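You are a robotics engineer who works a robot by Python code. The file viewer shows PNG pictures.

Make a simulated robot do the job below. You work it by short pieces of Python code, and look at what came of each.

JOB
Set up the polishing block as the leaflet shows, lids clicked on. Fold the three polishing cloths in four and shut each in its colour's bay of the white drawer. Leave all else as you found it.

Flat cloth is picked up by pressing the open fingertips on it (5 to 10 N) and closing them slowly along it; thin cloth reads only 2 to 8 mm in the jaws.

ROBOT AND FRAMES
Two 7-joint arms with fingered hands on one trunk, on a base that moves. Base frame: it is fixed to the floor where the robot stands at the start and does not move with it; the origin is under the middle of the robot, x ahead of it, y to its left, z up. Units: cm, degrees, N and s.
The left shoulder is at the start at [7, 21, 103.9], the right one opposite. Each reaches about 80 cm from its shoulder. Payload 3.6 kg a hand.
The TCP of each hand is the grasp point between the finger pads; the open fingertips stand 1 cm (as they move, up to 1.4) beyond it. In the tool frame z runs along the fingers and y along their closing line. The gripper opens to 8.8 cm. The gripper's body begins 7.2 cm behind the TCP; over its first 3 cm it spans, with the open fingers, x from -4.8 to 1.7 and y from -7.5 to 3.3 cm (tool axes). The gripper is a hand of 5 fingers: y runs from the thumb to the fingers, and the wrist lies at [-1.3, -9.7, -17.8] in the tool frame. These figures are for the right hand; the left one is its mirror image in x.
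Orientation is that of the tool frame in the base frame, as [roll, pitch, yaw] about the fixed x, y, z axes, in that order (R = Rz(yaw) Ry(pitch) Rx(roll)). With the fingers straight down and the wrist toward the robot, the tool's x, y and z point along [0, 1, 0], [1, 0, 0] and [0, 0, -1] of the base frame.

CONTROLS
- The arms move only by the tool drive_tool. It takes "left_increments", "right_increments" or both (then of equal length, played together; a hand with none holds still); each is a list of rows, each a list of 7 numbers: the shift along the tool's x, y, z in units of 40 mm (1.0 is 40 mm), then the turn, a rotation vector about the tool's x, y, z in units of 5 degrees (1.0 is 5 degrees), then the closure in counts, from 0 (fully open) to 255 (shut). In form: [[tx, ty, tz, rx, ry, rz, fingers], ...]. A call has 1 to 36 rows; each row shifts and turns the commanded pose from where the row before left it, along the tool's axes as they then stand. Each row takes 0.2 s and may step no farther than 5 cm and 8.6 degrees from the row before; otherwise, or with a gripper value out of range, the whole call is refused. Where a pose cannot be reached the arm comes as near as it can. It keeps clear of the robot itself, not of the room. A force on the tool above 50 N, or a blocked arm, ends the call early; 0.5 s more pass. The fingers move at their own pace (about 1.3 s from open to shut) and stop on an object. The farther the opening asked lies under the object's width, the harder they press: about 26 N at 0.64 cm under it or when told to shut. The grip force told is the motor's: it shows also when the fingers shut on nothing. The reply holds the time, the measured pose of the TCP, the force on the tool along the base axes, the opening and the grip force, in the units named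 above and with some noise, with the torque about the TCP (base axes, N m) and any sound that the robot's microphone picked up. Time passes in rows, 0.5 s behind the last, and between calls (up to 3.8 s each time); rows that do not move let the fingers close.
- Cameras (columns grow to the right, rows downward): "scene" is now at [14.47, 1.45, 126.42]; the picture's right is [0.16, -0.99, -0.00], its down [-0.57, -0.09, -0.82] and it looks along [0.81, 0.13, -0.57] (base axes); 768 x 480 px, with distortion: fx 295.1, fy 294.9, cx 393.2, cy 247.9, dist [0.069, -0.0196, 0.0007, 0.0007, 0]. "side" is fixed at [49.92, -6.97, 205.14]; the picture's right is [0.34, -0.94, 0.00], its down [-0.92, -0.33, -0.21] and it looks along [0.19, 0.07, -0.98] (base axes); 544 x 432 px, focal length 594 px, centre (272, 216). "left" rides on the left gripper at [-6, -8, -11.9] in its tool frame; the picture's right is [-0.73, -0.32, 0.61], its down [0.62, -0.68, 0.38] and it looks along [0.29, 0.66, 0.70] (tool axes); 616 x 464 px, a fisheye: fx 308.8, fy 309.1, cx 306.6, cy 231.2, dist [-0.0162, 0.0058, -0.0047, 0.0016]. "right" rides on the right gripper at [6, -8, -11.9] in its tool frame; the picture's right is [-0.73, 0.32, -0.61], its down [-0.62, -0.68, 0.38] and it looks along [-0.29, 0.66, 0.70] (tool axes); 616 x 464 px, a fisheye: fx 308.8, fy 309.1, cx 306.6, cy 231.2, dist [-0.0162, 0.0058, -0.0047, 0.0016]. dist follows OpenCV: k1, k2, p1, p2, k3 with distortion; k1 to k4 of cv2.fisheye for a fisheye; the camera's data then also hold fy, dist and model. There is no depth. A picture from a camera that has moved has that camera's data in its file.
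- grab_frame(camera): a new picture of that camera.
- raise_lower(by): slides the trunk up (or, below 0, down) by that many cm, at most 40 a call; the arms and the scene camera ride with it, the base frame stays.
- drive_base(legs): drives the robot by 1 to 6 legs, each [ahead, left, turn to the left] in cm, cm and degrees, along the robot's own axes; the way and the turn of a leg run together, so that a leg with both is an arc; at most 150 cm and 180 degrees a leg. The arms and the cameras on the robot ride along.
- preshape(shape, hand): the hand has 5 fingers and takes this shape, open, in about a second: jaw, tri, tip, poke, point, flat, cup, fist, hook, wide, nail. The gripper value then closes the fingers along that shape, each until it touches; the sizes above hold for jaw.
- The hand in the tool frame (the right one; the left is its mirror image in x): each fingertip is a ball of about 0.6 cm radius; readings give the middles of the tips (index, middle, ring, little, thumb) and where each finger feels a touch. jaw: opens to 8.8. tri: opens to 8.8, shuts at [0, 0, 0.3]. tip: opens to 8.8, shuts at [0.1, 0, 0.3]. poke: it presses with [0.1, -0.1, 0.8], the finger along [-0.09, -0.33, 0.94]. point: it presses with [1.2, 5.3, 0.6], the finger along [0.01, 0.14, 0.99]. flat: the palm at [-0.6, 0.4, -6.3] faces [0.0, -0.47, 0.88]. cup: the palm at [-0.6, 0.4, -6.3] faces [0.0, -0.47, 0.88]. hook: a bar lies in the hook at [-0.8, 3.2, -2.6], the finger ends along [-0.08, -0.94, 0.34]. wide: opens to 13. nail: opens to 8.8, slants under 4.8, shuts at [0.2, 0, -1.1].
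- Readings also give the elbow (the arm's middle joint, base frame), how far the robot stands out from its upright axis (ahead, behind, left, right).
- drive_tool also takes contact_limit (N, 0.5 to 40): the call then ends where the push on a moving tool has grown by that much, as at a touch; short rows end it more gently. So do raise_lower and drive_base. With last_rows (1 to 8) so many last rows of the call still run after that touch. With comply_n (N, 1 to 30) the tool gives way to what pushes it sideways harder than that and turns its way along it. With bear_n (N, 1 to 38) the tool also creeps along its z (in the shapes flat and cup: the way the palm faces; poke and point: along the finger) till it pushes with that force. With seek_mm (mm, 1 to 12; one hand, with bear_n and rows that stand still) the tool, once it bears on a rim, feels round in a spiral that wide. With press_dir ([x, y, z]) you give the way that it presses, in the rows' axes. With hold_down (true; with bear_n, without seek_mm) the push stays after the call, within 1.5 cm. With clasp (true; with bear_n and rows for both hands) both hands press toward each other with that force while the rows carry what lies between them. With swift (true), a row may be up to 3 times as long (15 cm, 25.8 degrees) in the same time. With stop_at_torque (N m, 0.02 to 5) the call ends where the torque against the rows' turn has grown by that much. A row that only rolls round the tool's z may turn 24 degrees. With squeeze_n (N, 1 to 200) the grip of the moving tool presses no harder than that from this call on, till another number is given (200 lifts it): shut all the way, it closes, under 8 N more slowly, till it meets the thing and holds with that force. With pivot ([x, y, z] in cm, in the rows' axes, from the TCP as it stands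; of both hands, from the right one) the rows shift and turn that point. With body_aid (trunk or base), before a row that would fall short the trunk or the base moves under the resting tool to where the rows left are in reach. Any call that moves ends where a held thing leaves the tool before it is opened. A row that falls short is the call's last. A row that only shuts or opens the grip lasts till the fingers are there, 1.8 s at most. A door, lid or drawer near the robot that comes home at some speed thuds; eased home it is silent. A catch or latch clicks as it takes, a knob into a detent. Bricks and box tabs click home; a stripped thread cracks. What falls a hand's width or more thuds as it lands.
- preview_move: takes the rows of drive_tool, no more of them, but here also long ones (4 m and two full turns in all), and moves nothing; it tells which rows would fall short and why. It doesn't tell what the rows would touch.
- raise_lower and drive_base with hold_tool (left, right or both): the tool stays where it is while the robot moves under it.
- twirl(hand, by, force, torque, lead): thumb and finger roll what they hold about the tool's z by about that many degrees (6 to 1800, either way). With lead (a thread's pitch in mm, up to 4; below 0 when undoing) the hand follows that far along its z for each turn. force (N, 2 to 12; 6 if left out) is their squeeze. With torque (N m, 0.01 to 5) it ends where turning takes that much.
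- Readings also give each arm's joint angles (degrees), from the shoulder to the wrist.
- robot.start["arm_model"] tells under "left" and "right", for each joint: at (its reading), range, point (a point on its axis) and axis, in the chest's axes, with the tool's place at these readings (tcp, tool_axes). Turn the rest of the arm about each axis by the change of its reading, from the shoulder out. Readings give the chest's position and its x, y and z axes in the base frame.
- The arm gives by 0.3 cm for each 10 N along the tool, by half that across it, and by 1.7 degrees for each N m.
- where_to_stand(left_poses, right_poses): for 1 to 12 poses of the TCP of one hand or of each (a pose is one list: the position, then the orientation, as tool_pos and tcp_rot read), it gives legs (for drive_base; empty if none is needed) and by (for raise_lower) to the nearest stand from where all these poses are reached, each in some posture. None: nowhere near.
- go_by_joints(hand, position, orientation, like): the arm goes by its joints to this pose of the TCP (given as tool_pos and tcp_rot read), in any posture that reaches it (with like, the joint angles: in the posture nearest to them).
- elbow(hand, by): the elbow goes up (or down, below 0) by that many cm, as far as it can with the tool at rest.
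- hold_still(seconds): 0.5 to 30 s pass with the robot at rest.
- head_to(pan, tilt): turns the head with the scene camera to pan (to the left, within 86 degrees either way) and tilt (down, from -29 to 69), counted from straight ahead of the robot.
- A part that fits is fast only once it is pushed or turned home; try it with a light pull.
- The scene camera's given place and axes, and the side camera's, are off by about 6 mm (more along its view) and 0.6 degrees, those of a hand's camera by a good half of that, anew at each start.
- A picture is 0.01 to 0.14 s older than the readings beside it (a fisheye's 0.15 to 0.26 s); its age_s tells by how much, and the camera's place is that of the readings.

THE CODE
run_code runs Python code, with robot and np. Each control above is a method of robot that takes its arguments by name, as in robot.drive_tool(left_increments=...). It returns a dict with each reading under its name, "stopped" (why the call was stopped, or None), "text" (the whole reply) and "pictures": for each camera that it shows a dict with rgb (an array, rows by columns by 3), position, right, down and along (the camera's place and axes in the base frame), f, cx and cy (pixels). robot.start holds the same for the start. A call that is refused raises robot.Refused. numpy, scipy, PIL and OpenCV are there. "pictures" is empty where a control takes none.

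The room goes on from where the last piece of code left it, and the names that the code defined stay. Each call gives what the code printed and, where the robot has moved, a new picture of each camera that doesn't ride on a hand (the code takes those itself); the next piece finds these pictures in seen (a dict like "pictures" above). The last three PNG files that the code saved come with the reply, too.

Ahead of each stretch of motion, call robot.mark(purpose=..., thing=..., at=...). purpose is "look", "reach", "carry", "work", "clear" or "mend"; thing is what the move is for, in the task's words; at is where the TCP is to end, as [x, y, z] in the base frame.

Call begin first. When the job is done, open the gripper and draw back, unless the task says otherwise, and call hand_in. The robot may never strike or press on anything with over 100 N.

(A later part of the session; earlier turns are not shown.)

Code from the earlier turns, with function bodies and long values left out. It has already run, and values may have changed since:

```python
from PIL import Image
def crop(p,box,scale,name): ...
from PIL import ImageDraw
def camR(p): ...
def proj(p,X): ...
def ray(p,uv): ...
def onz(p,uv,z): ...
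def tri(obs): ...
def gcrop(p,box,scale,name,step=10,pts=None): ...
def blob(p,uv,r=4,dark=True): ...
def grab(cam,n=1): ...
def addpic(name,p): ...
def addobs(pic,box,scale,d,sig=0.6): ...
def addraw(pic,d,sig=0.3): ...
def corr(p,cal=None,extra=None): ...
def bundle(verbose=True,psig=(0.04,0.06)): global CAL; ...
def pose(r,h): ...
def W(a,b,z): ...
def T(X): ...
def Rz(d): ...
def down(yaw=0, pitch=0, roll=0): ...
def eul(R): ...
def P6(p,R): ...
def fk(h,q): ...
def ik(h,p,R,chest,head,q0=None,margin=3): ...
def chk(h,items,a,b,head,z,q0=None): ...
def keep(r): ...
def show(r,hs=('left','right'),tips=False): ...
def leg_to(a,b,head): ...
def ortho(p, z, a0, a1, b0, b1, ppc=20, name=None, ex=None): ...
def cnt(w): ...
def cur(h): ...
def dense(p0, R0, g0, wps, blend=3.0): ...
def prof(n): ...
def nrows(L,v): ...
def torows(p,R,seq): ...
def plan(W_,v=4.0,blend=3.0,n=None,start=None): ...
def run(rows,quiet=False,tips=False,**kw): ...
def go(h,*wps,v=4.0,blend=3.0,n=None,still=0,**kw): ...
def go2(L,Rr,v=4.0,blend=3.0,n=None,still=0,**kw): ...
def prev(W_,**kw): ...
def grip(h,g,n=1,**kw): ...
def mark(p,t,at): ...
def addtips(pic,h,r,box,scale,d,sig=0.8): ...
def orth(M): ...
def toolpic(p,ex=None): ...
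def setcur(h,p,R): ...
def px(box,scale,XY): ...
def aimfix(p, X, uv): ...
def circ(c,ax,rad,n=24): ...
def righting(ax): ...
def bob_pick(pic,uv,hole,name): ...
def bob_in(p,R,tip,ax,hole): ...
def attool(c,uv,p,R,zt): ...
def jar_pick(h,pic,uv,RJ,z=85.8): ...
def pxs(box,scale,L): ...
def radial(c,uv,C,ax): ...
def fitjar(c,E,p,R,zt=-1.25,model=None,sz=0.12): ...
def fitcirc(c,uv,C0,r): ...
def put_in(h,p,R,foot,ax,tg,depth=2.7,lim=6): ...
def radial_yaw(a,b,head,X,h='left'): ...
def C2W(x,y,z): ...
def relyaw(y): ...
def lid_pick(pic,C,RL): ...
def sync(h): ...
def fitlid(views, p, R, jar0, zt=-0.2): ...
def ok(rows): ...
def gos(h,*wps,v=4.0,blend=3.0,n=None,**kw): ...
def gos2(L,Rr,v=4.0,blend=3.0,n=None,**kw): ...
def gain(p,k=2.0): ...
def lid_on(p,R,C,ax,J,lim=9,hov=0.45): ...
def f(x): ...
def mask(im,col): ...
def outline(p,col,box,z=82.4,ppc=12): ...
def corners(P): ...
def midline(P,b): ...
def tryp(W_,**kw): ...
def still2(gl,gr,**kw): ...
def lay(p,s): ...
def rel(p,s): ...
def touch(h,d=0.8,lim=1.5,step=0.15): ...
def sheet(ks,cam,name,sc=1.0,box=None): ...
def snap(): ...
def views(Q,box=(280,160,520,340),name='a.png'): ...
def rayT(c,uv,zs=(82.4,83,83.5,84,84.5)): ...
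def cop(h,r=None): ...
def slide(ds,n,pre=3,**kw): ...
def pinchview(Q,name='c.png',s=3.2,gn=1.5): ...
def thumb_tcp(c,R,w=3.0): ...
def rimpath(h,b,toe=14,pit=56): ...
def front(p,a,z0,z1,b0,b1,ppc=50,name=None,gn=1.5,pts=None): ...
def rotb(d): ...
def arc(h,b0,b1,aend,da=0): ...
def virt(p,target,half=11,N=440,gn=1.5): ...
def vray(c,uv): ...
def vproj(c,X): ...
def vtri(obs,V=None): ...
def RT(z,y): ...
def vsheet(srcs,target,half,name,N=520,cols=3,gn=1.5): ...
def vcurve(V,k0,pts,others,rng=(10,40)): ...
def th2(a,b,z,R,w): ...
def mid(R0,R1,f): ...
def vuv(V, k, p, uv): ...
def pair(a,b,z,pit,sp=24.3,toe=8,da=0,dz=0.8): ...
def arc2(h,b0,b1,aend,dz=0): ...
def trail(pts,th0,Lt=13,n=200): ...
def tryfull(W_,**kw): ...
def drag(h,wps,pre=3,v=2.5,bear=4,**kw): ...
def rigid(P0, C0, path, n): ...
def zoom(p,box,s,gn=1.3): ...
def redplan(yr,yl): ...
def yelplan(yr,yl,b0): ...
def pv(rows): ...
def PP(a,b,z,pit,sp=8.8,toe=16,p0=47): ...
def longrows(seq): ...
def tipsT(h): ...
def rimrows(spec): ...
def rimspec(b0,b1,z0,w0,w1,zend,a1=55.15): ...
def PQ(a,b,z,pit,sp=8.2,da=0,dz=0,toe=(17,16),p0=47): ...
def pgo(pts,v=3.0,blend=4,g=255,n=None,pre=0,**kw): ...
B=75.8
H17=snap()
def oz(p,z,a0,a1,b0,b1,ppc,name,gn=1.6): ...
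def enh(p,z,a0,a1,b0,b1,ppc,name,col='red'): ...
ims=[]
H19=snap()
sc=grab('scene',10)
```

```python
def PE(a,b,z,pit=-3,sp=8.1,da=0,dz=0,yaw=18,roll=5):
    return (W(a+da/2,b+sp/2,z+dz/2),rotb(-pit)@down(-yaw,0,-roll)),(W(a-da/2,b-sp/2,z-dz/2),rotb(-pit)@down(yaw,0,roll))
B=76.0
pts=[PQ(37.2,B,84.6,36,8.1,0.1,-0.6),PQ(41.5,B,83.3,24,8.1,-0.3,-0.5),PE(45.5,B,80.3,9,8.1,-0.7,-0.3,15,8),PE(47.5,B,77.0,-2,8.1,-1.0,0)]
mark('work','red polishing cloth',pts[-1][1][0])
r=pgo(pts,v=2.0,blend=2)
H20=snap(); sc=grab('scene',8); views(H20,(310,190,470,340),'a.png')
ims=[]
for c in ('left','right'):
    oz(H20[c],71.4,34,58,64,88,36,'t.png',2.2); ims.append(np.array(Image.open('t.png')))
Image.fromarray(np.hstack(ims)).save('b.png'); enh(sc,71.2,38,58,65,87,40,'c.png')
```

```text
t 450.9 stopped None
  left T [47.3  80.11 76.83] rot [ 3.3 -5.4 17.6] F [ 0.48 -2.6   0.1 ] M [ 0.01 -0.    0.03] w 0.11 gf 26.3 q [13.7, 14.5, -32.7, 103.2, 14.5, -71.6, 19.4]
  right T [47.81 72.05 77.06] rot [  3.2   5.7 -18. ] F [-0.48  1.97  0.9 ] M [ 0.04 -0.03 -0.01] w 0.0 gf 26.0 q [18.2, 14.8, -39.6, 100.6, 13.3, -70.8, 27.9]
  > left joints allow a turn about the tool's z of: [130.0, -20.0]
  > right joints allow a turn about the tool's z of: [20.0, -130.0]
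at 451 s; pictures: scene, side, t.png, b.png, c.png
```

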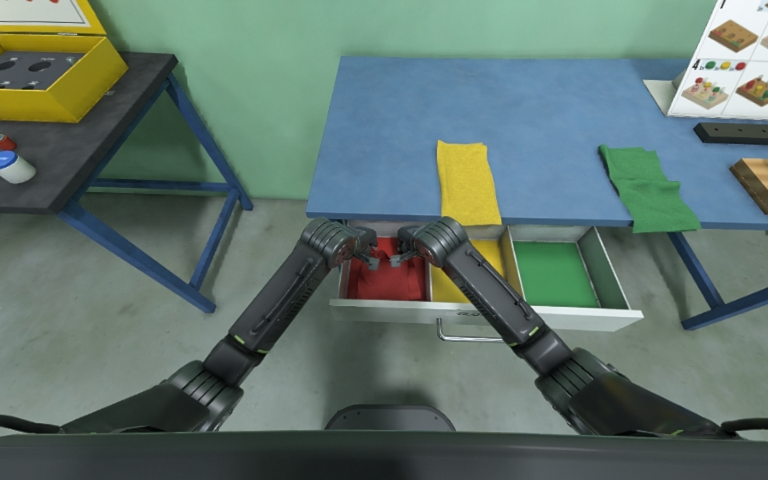

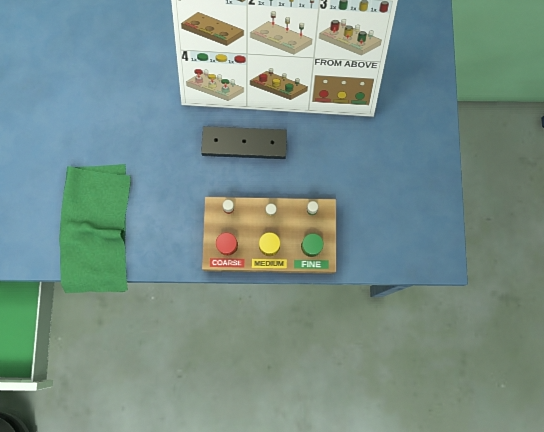

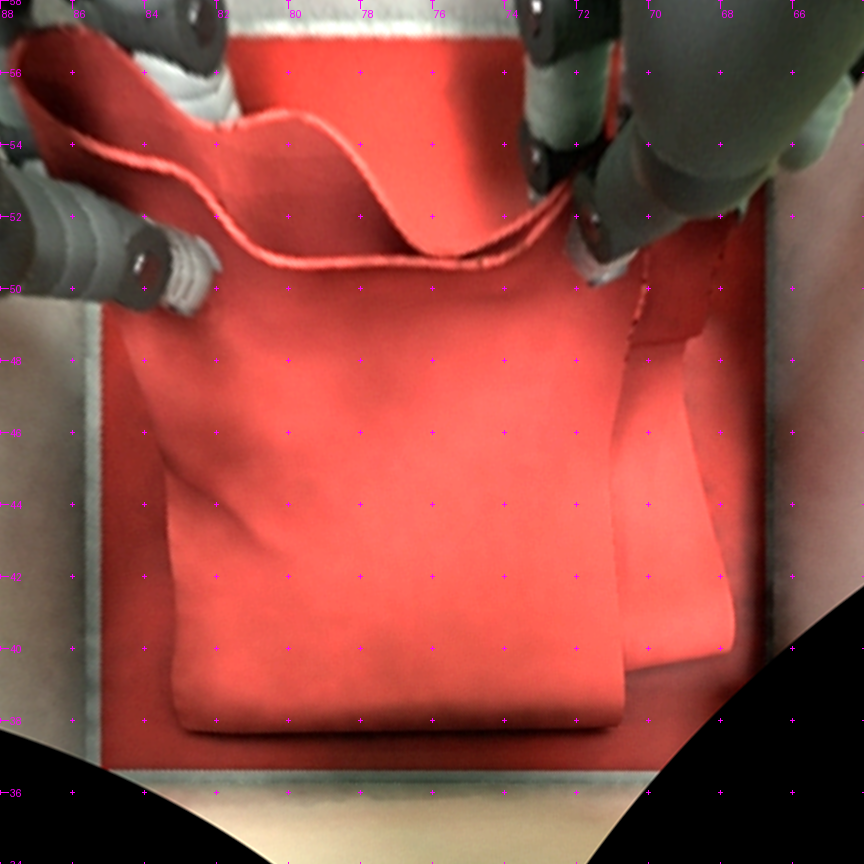

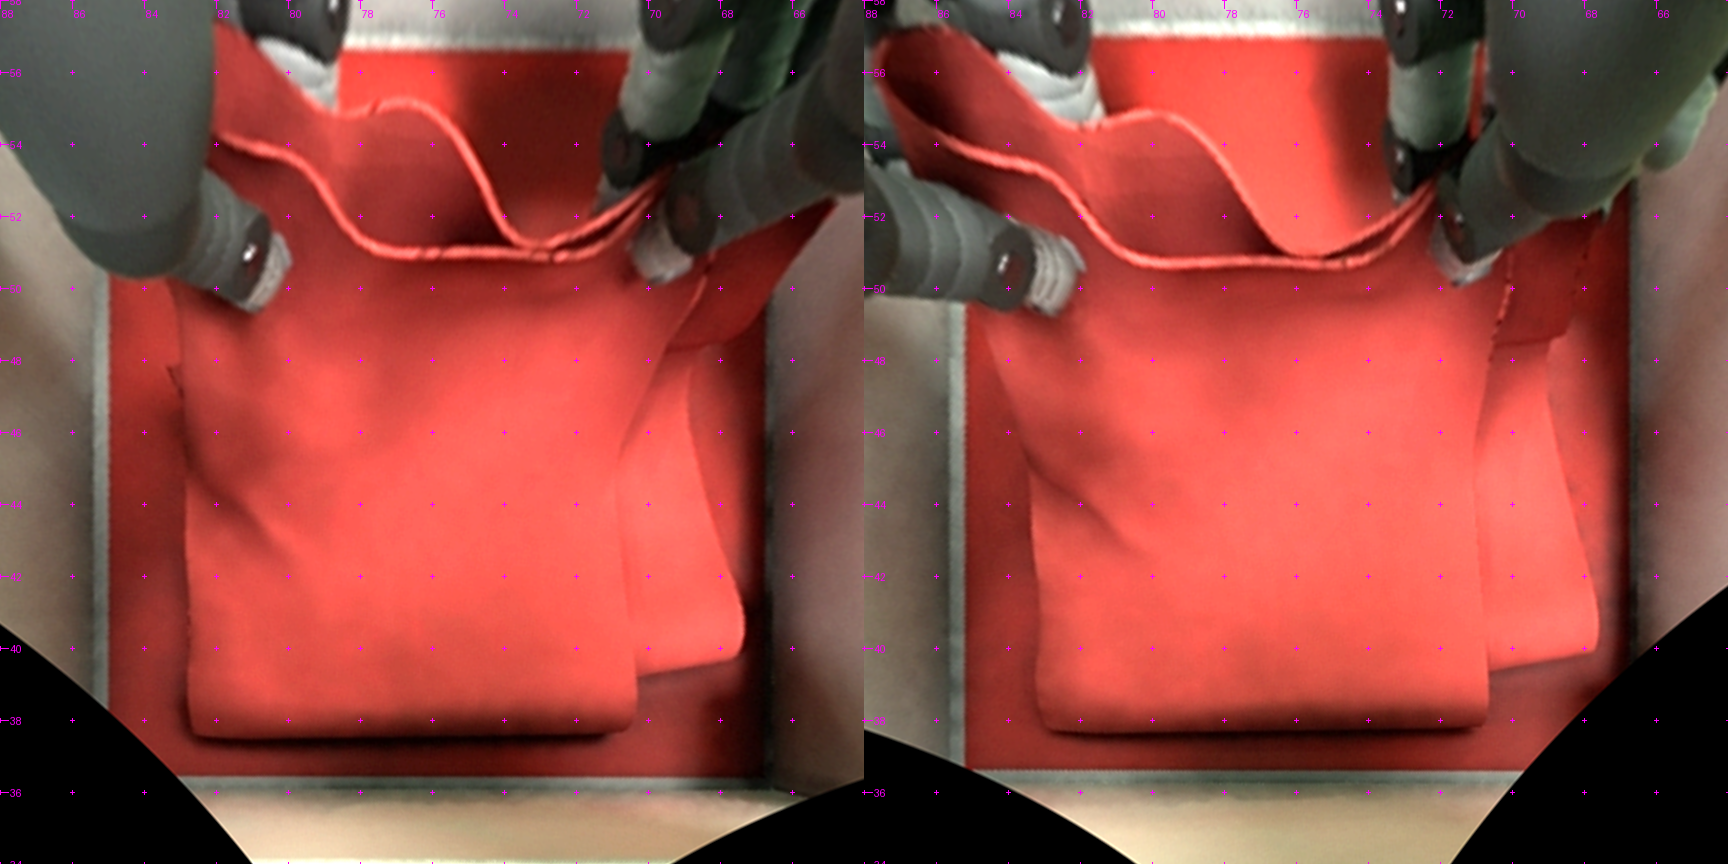

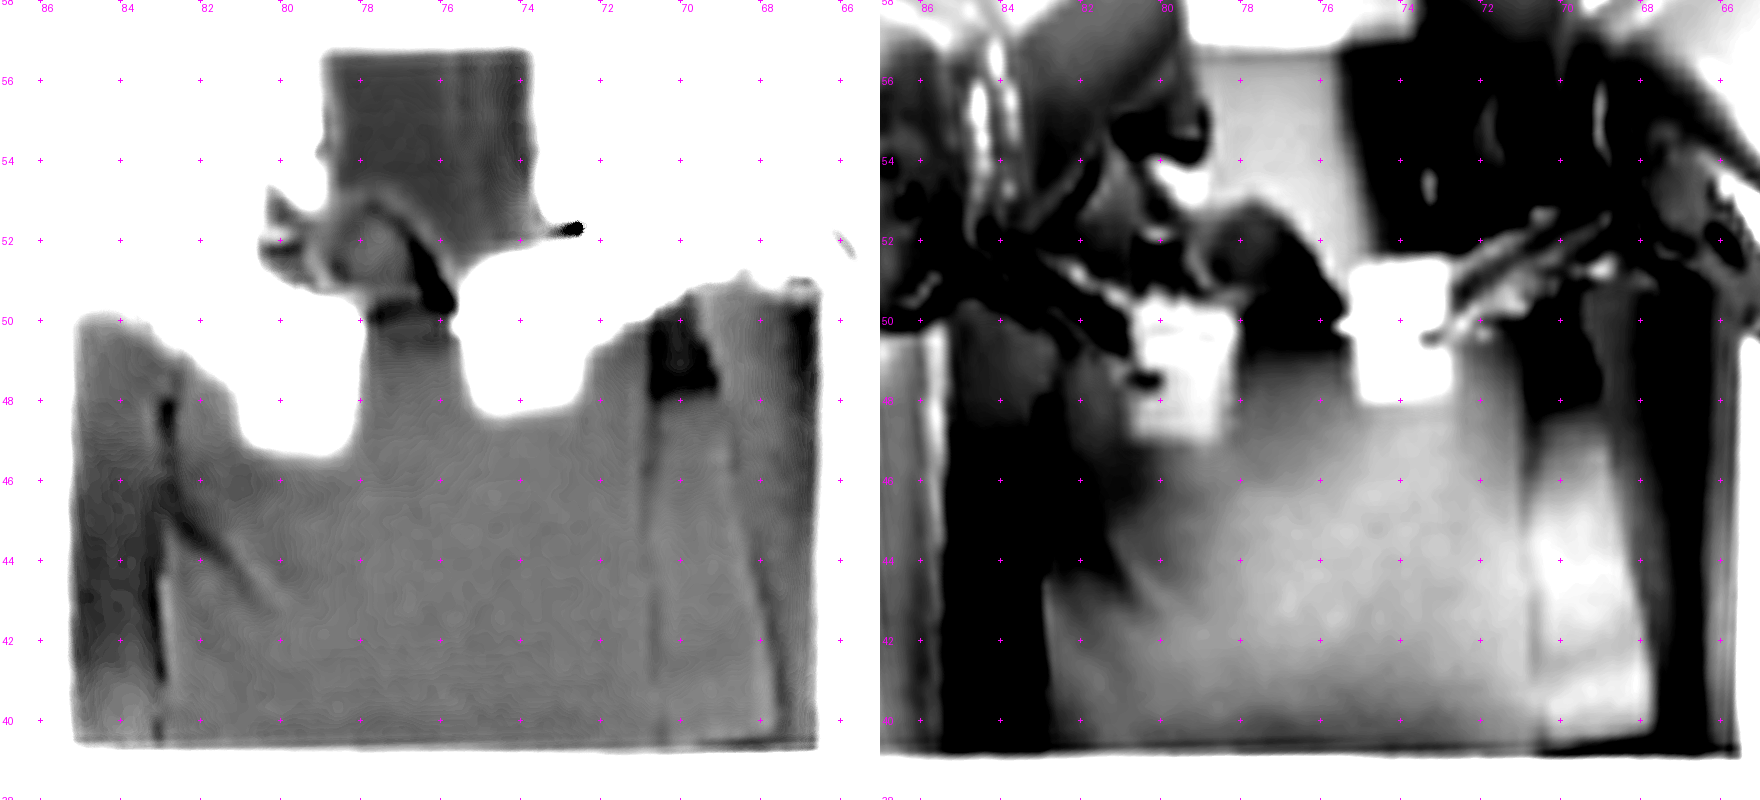

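```python
B=76.1
pts=[PE(44,B,80.5,6,8.1,-0.7,-0.2,16,7),PE(37.4,B,84.0,22,8.1,-0.2,-0.4,14,9)]
mark('mend','red polishing cloth',pts[-1][1][0])
r=pgo(pts,v=3.0,blend=2)
sc=grab('scene',6); enh(sc,71.2,38,58,65,87,40,'c.png')
pts=[PE(41.5,B,80.8,13,8.1,-0.4,-0.3,15,8),PE(45.0,B,77.2,4,8.1,-0.7,-0.1,17,6),PE(47.0,B,75.0,-2,8.1,-0.9,0)]
mark('work','red polishing cloth',pts[-1][1][0])
r=pgo(pts,v=2.0,blend=2)
H21=snap(); views(H21,(310,190,470,340),'a.png')
def two(Q,z,a0,a1,b0,b1,name,gn=2.2,ppc=36):
    ims=[]
    for c in ('left','right'):
        oz(Q[c],z,a0,a1,b0,b1,ppc,'/tmp/t.png',gn); ims.append(np.array(Image.open('/tmp/t.png')))
    Image.fromarray(np.hstack(ims)).save(name)
two(H21,71.8,34,58,64,88,'b.png')
```

```text
t 452.9 stopped None
  left T [36.97 80.14 84.03] rot [-20.9  -6.1  15.8] F [ 0.23 -1.77 -0.4 ] M [-0.06 -0.01  0.03] w 0.12 gf 26.2 q [-13.6, 22.1, -35.1, 135.1, -14.3, -56.9, 30.4]
  right T [37.65 71.99 83.9 ] rot [-21.    6.  -15.5] F [-0.58  2.    0.6 ] M [0.01 0.02 0.02] w 0.0 gf 25.8 q [-5.8, 22.0, -45.2, 131.9, -22.3, -62.9, 41.2]
  > left joints allow a turn about the tool's z of: [290.0, -40.0]
  > right joints allow a turn about the tool's z of: [50.0, -300.0]
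t 455.5 stopped None
  left T [46.7  80.11 74.98] rot [ 2.9 -5.3 17.5] F [ 0.23 -1.77 -0.4 ] M [-0.01  0.01  0.02] w 0.11 gf 25.8 q [12.5, 15.5, -34.5, 101.4, 13.6, -67.7, 20.7]
  right T [47.37 72.17 75.1 ] rot [  2.5   5.  -17.8] F [0.09 2.09 0.1 ] M [0.04 0.01 0.01] w 0.0 gf 26.0 q [16.7, 14.9, -40.8, 98.9, 10.7, -67.5, 29.0]
  > left joints allow a turn about the tool's z of: [130.0, -30.0]
  > right joints allow a turn about the tool's z of: [30.0, -130.0]
at 456 s; pictures: scene, side, a.png, t.png, b.png
```

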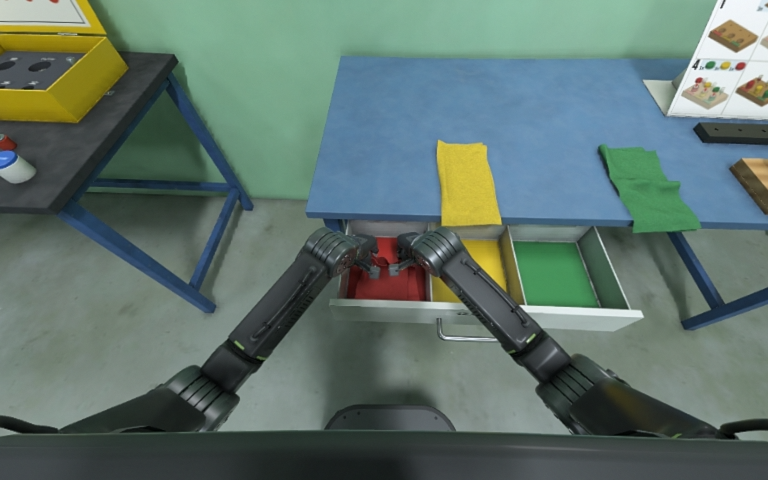

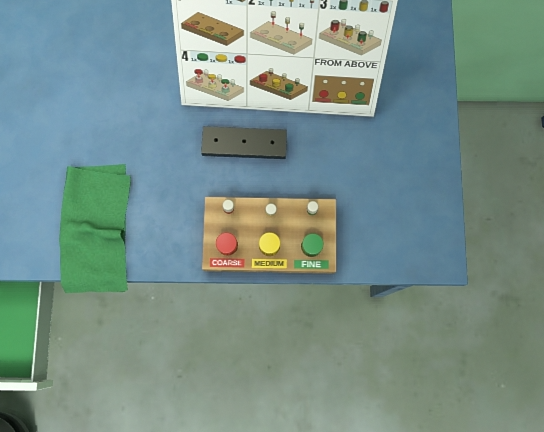

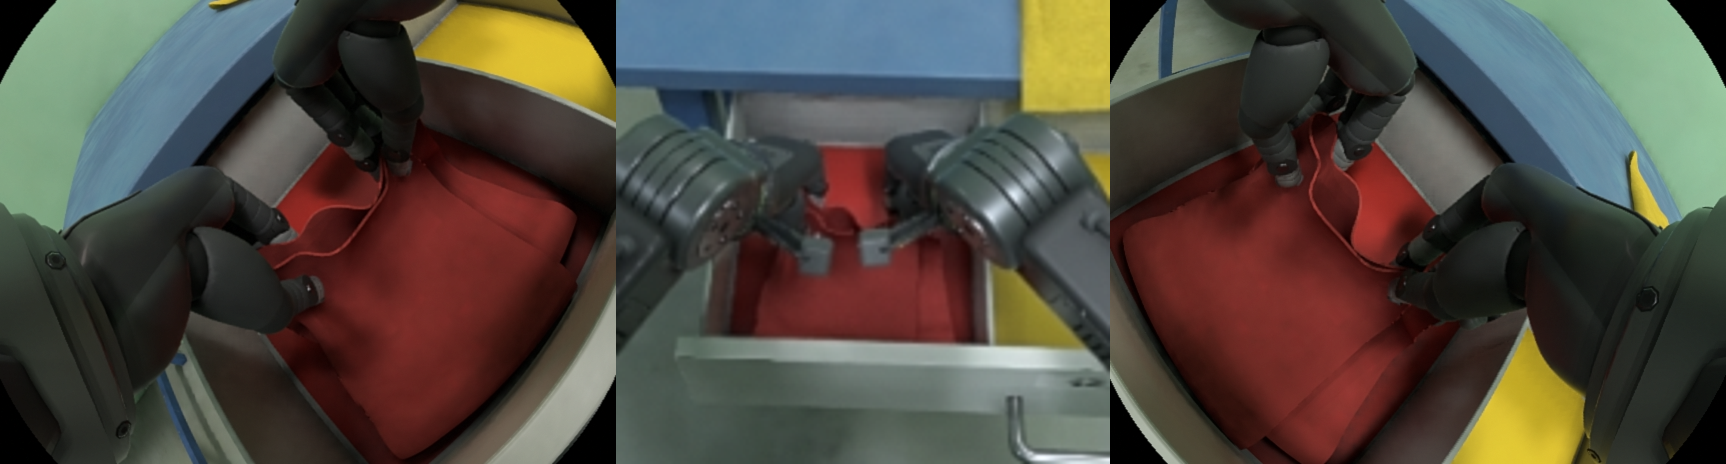

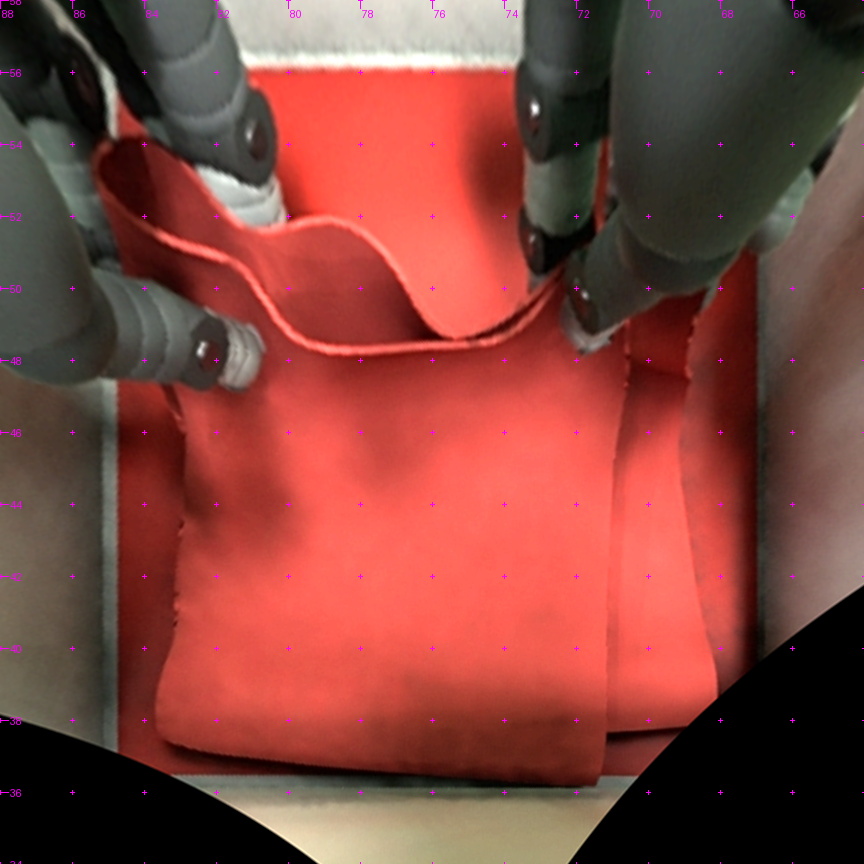

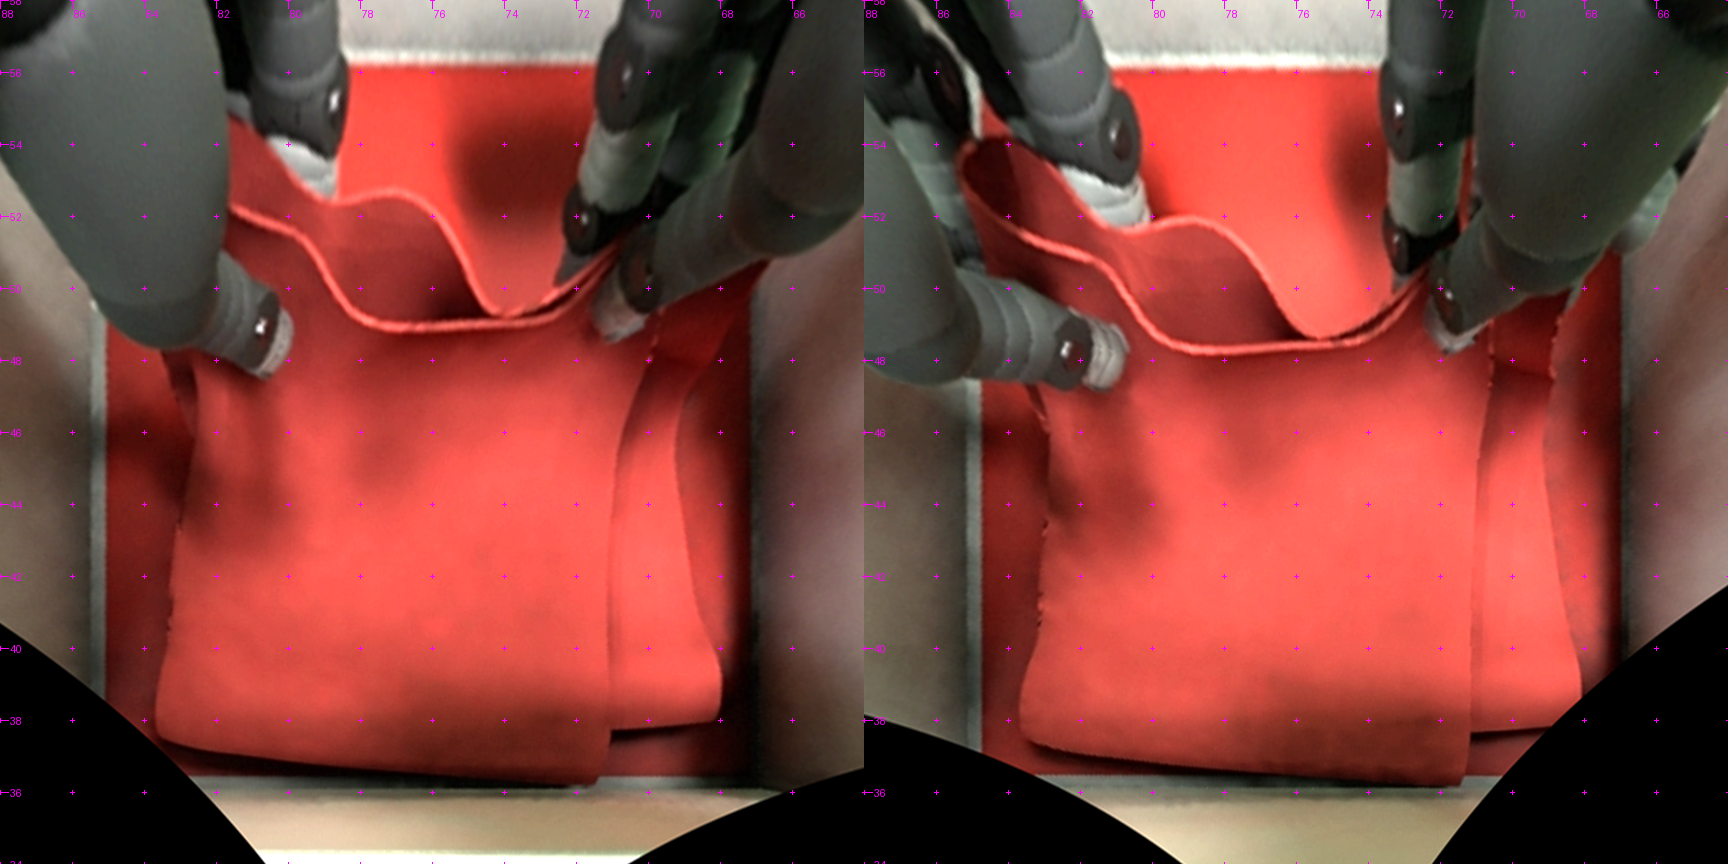

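```python
pts=[PE(47.9,B,73.5,-7,8.0,-0.8,0)]
mark('work','red polishing cloth',pts[-1][1][0])
r=pgo(pts,v=0.8,blend=2,contact_limit=5)
def release(a,b,z,da,sp=8.0,pit=-7):
    steps=[(0.0,0.0,1.5),(0.15,0.1,2.5),(0.35,0.4,3.5),(0.6,0.9,4.3),(0.8,1.8,4.3),(0.8,3.2,4.3),(0.4,5.0,4.3)]
    S=[PE(a+x,b,z+y,pit+ (0 if y<2 else 1.5*(y-1.8)),sp,da,0)+(cnt(w),) for x,y,w in steps]
    rows={'left':torows(*cur('left'),[(*s[0],s[2]) for s in S]),'right':torows(*cur('right'),[(*s[1],s[2]) for s in S])}
    ok(rows); return run(rows)
if not r['stopped']:
    mark('clear','red polishing cloth',W(48.3,B-4,78.5))
    r=release(47.9,B,73.5,-0.8)
H22=snap(); views(H22,(310,190,470,340),'a.png'); two(H22,71.8,34,58,64,88,'b.png')
```

```text
t 457.3 stopped None
  left T [47.39 80.46 73.47] rot [ 7.3 -6.  17.8] F [ 0.81 -4.09  1.  ] M [ 0.   -0.02  0.04] w 0.11 gf 26.0 q [15.4, 14.5, -34.2, 95.4, 18.0, -68.5, 18.6]
  right T [48.35 72.   73.41] rot [  7.8   6.6 -17.7] F [-1.03  3.74 -0.4 ] M [-0.02  0.01 -0.02] w 0.0 gf 25.6 q [19.7, 13.4, -39.9, 92.0, 16.7, -68.0, 26.3]
  > left joints allow a turn about the tool's z of: [100.0, -30.0]
  > right joints allow a turn about the tool's z of: [20.0, -100.0]
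t 459.9 stopped None
  left T [47.78 79.78 78.4 ] rot [ 3.4 -5.3 18.1] F [-0.09  0.35  0.2 ] M [-0.01 -0.01 -0.03] w 4.3 gf 0.0 q [16.4, 14.9, -33.9, 103.5, 16.1, -73.7, 20.5]
  right T [48.59 71.9  78.57] rot [  3.2   5.  -17.8] F [-0.25  0.51  0.5 ] M [-0.02  0.02 -0.02] w 4.22 gf 0.0 q [20.9, 15.6, -40.4, 101.5, 14.5, -73.4, 29.0]
  > left joints allow a turn about the tool's z of: [130.0, -10.0]
  > right joints allow a turn about the tool's z of: [10.0, -120.0]
at 460 s; pictures: scene, side, a.png, t.png, b.png
```

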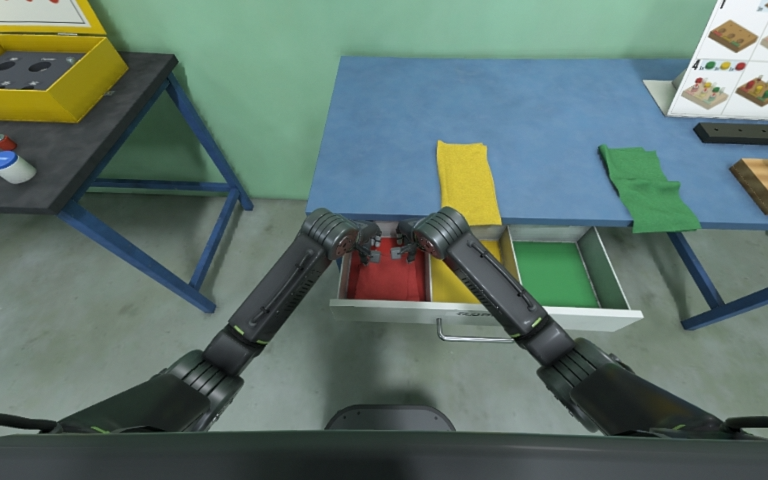

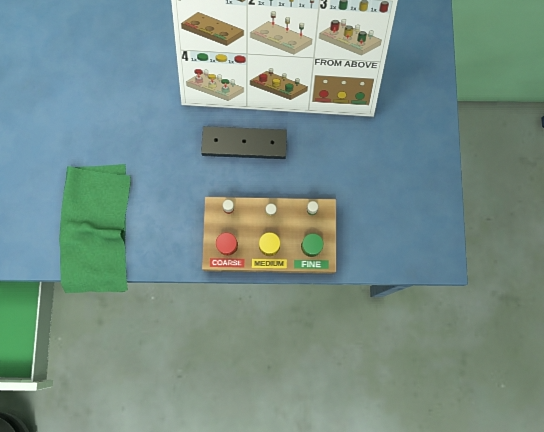

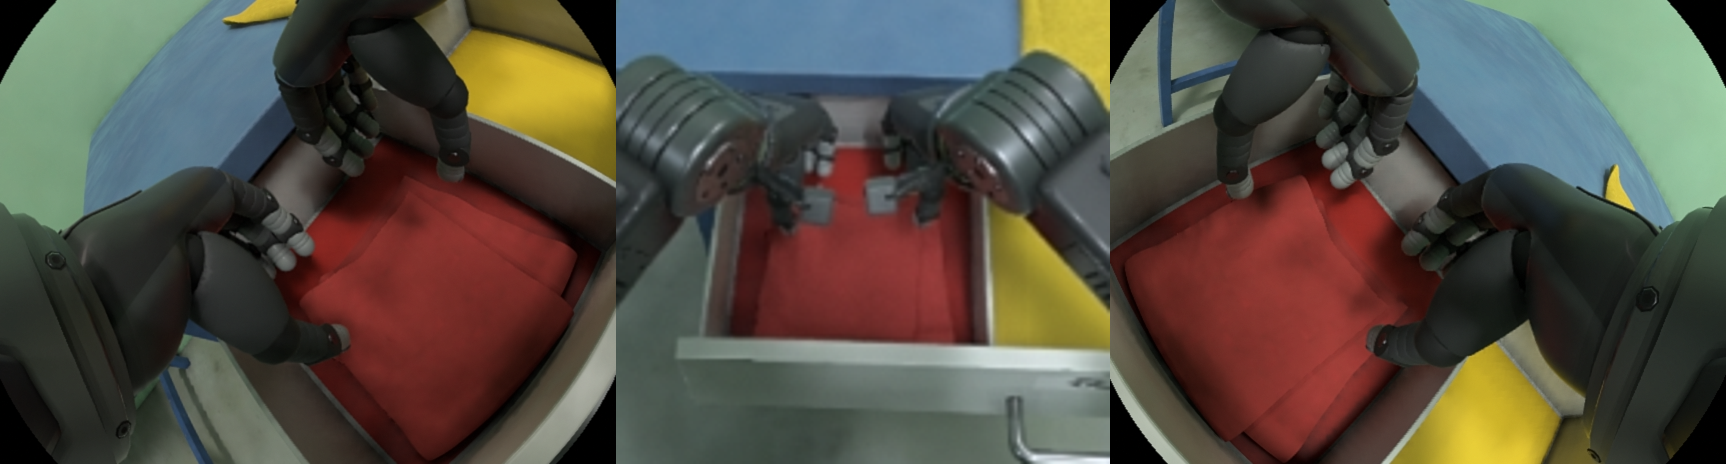

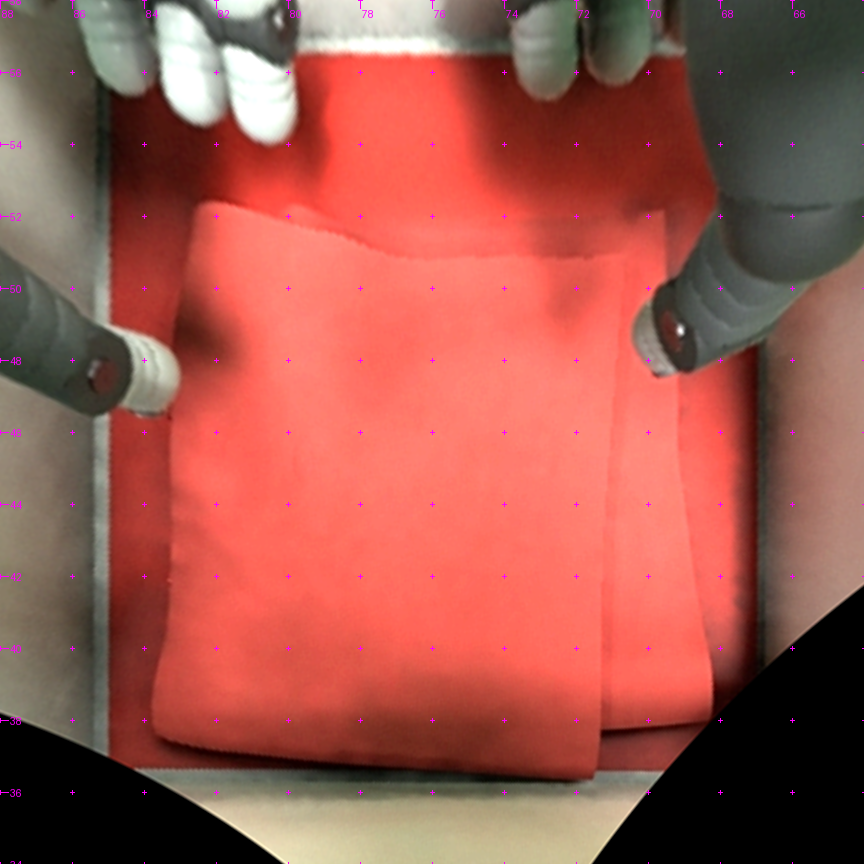

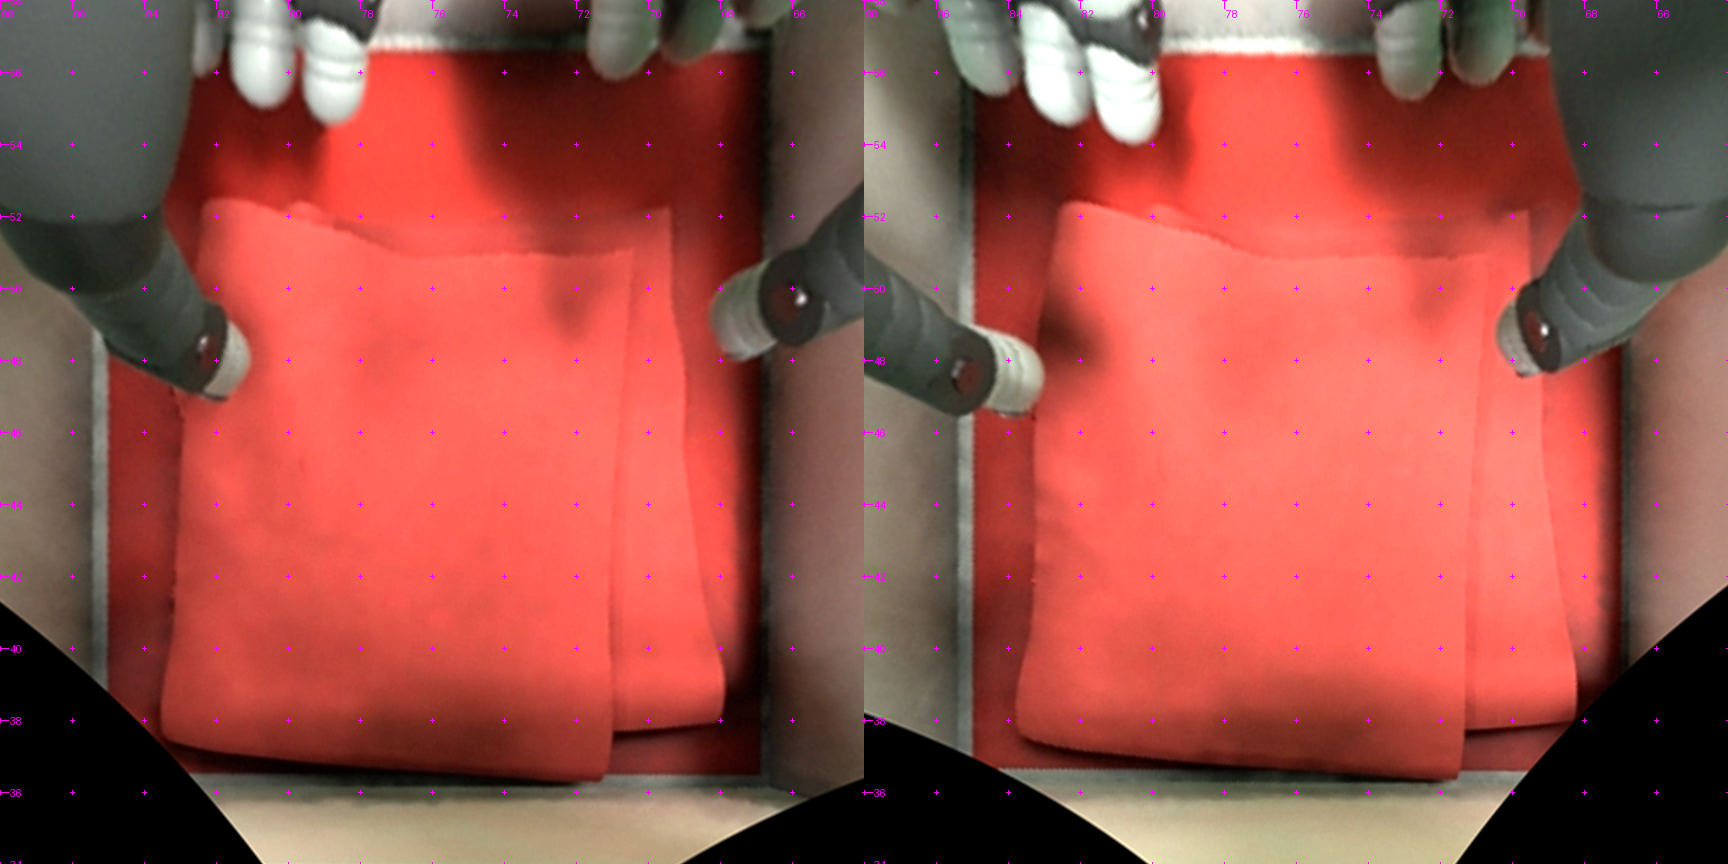

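```python
pts=[PE(47.5,B,82.5,8,8.0,-0.4,0,17,7),PQ(49.5,B,85.5,47,7.4)]
mark('clear','red polishing cloth',pts[-1][1][0])
r=pgo(pts,v=3.5,blend=3,g=cnt(5.5))
sc=grab('scene',8); enh(sc,71.8,36,58,65,87,36,'c.png')
mark('reach','yellow polishing cloth',W(49.5,52.9,85.5))
r=keep(robot.drive_base(legs=[leg_to(-1.0,54.9,1.0)])); show(r)
H23=snap(); views(H23,(280,170,500,350),'a.png')
ims=[front(H23[c],54.3,77,86,47,66,48,gn=1.4) for c in ('left','right')]
Image.fromarray(np.hstack(ims)).save('b.png')
for h in ('left','right'): print(tipsT(h),T(corr(H23[h])['position']))
```

```text
t 462.4 stopped None
  left T [49.51 79.74 85.41] rot [-46.7  -6.7  15.7] F [ 0.6  -0.42  0.3 ] M [ 0.01 -0.01  0.  ] w 5.55 gf 0.1 q [-6.8, 10.4, -25.3, 112.3, -23.8, -20.2, 29.7]
  right T [49.45 72.61 85.59] rot [-47.1   6.6 -15.2] F [ 0.79 -0.48 -0.5 ] M [-0.01  0.   -0.01] w 5.35 gf 0.0 q [-3.3, 11.6, -33.9, 110.9, -44.5, -27.4, 51.1]
  > left joints allow a turn about the tool's z of: [120.0, -20.0]
  > right joints allow a turn about the tool's z of: [20.0, -120.0]
t 464.4 stopped None
  left T [49.4  60.72 85.53] rot [-46.6  -6.7  15.6] F [-0.47  0.8   0.8 ] M [ 0.01 -0.    0.04] w 5.55 gf 0.1 q [-6.8, 10.4, -25.3, 112.4, -23.8, -20.2, 29.7]
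  right T [49.17 53.51 85.65] rot [-47.1   6.6 -15.3] F [-0.76 -0.05  1.2 ] M [-0.01 -0.01  0.04] w 5.35 gf 0.0 q [-3.3, 11.5, -33.8, 110.9, -44.5, -27.4, 51.1]
[[51.66 59.53 87.75]
 [52.06 60.95 87.83]
 [52.27 62.21 87.93]
 [51.78 63.69 88.63]
 [47.44 61.36 82.87]] [33.97 58.79 87.77]
[[51.47 54.64 87.84]
 [51.77 53.29 87.86]
 [52.   52.02 88.15]
 [51.76 50.57 88.97]
 [47.13 52.86 82.93]] [34.11 55.01 87.8 ]
at 464 s; pictures: scene, side, c.png, a.png, b.png
```

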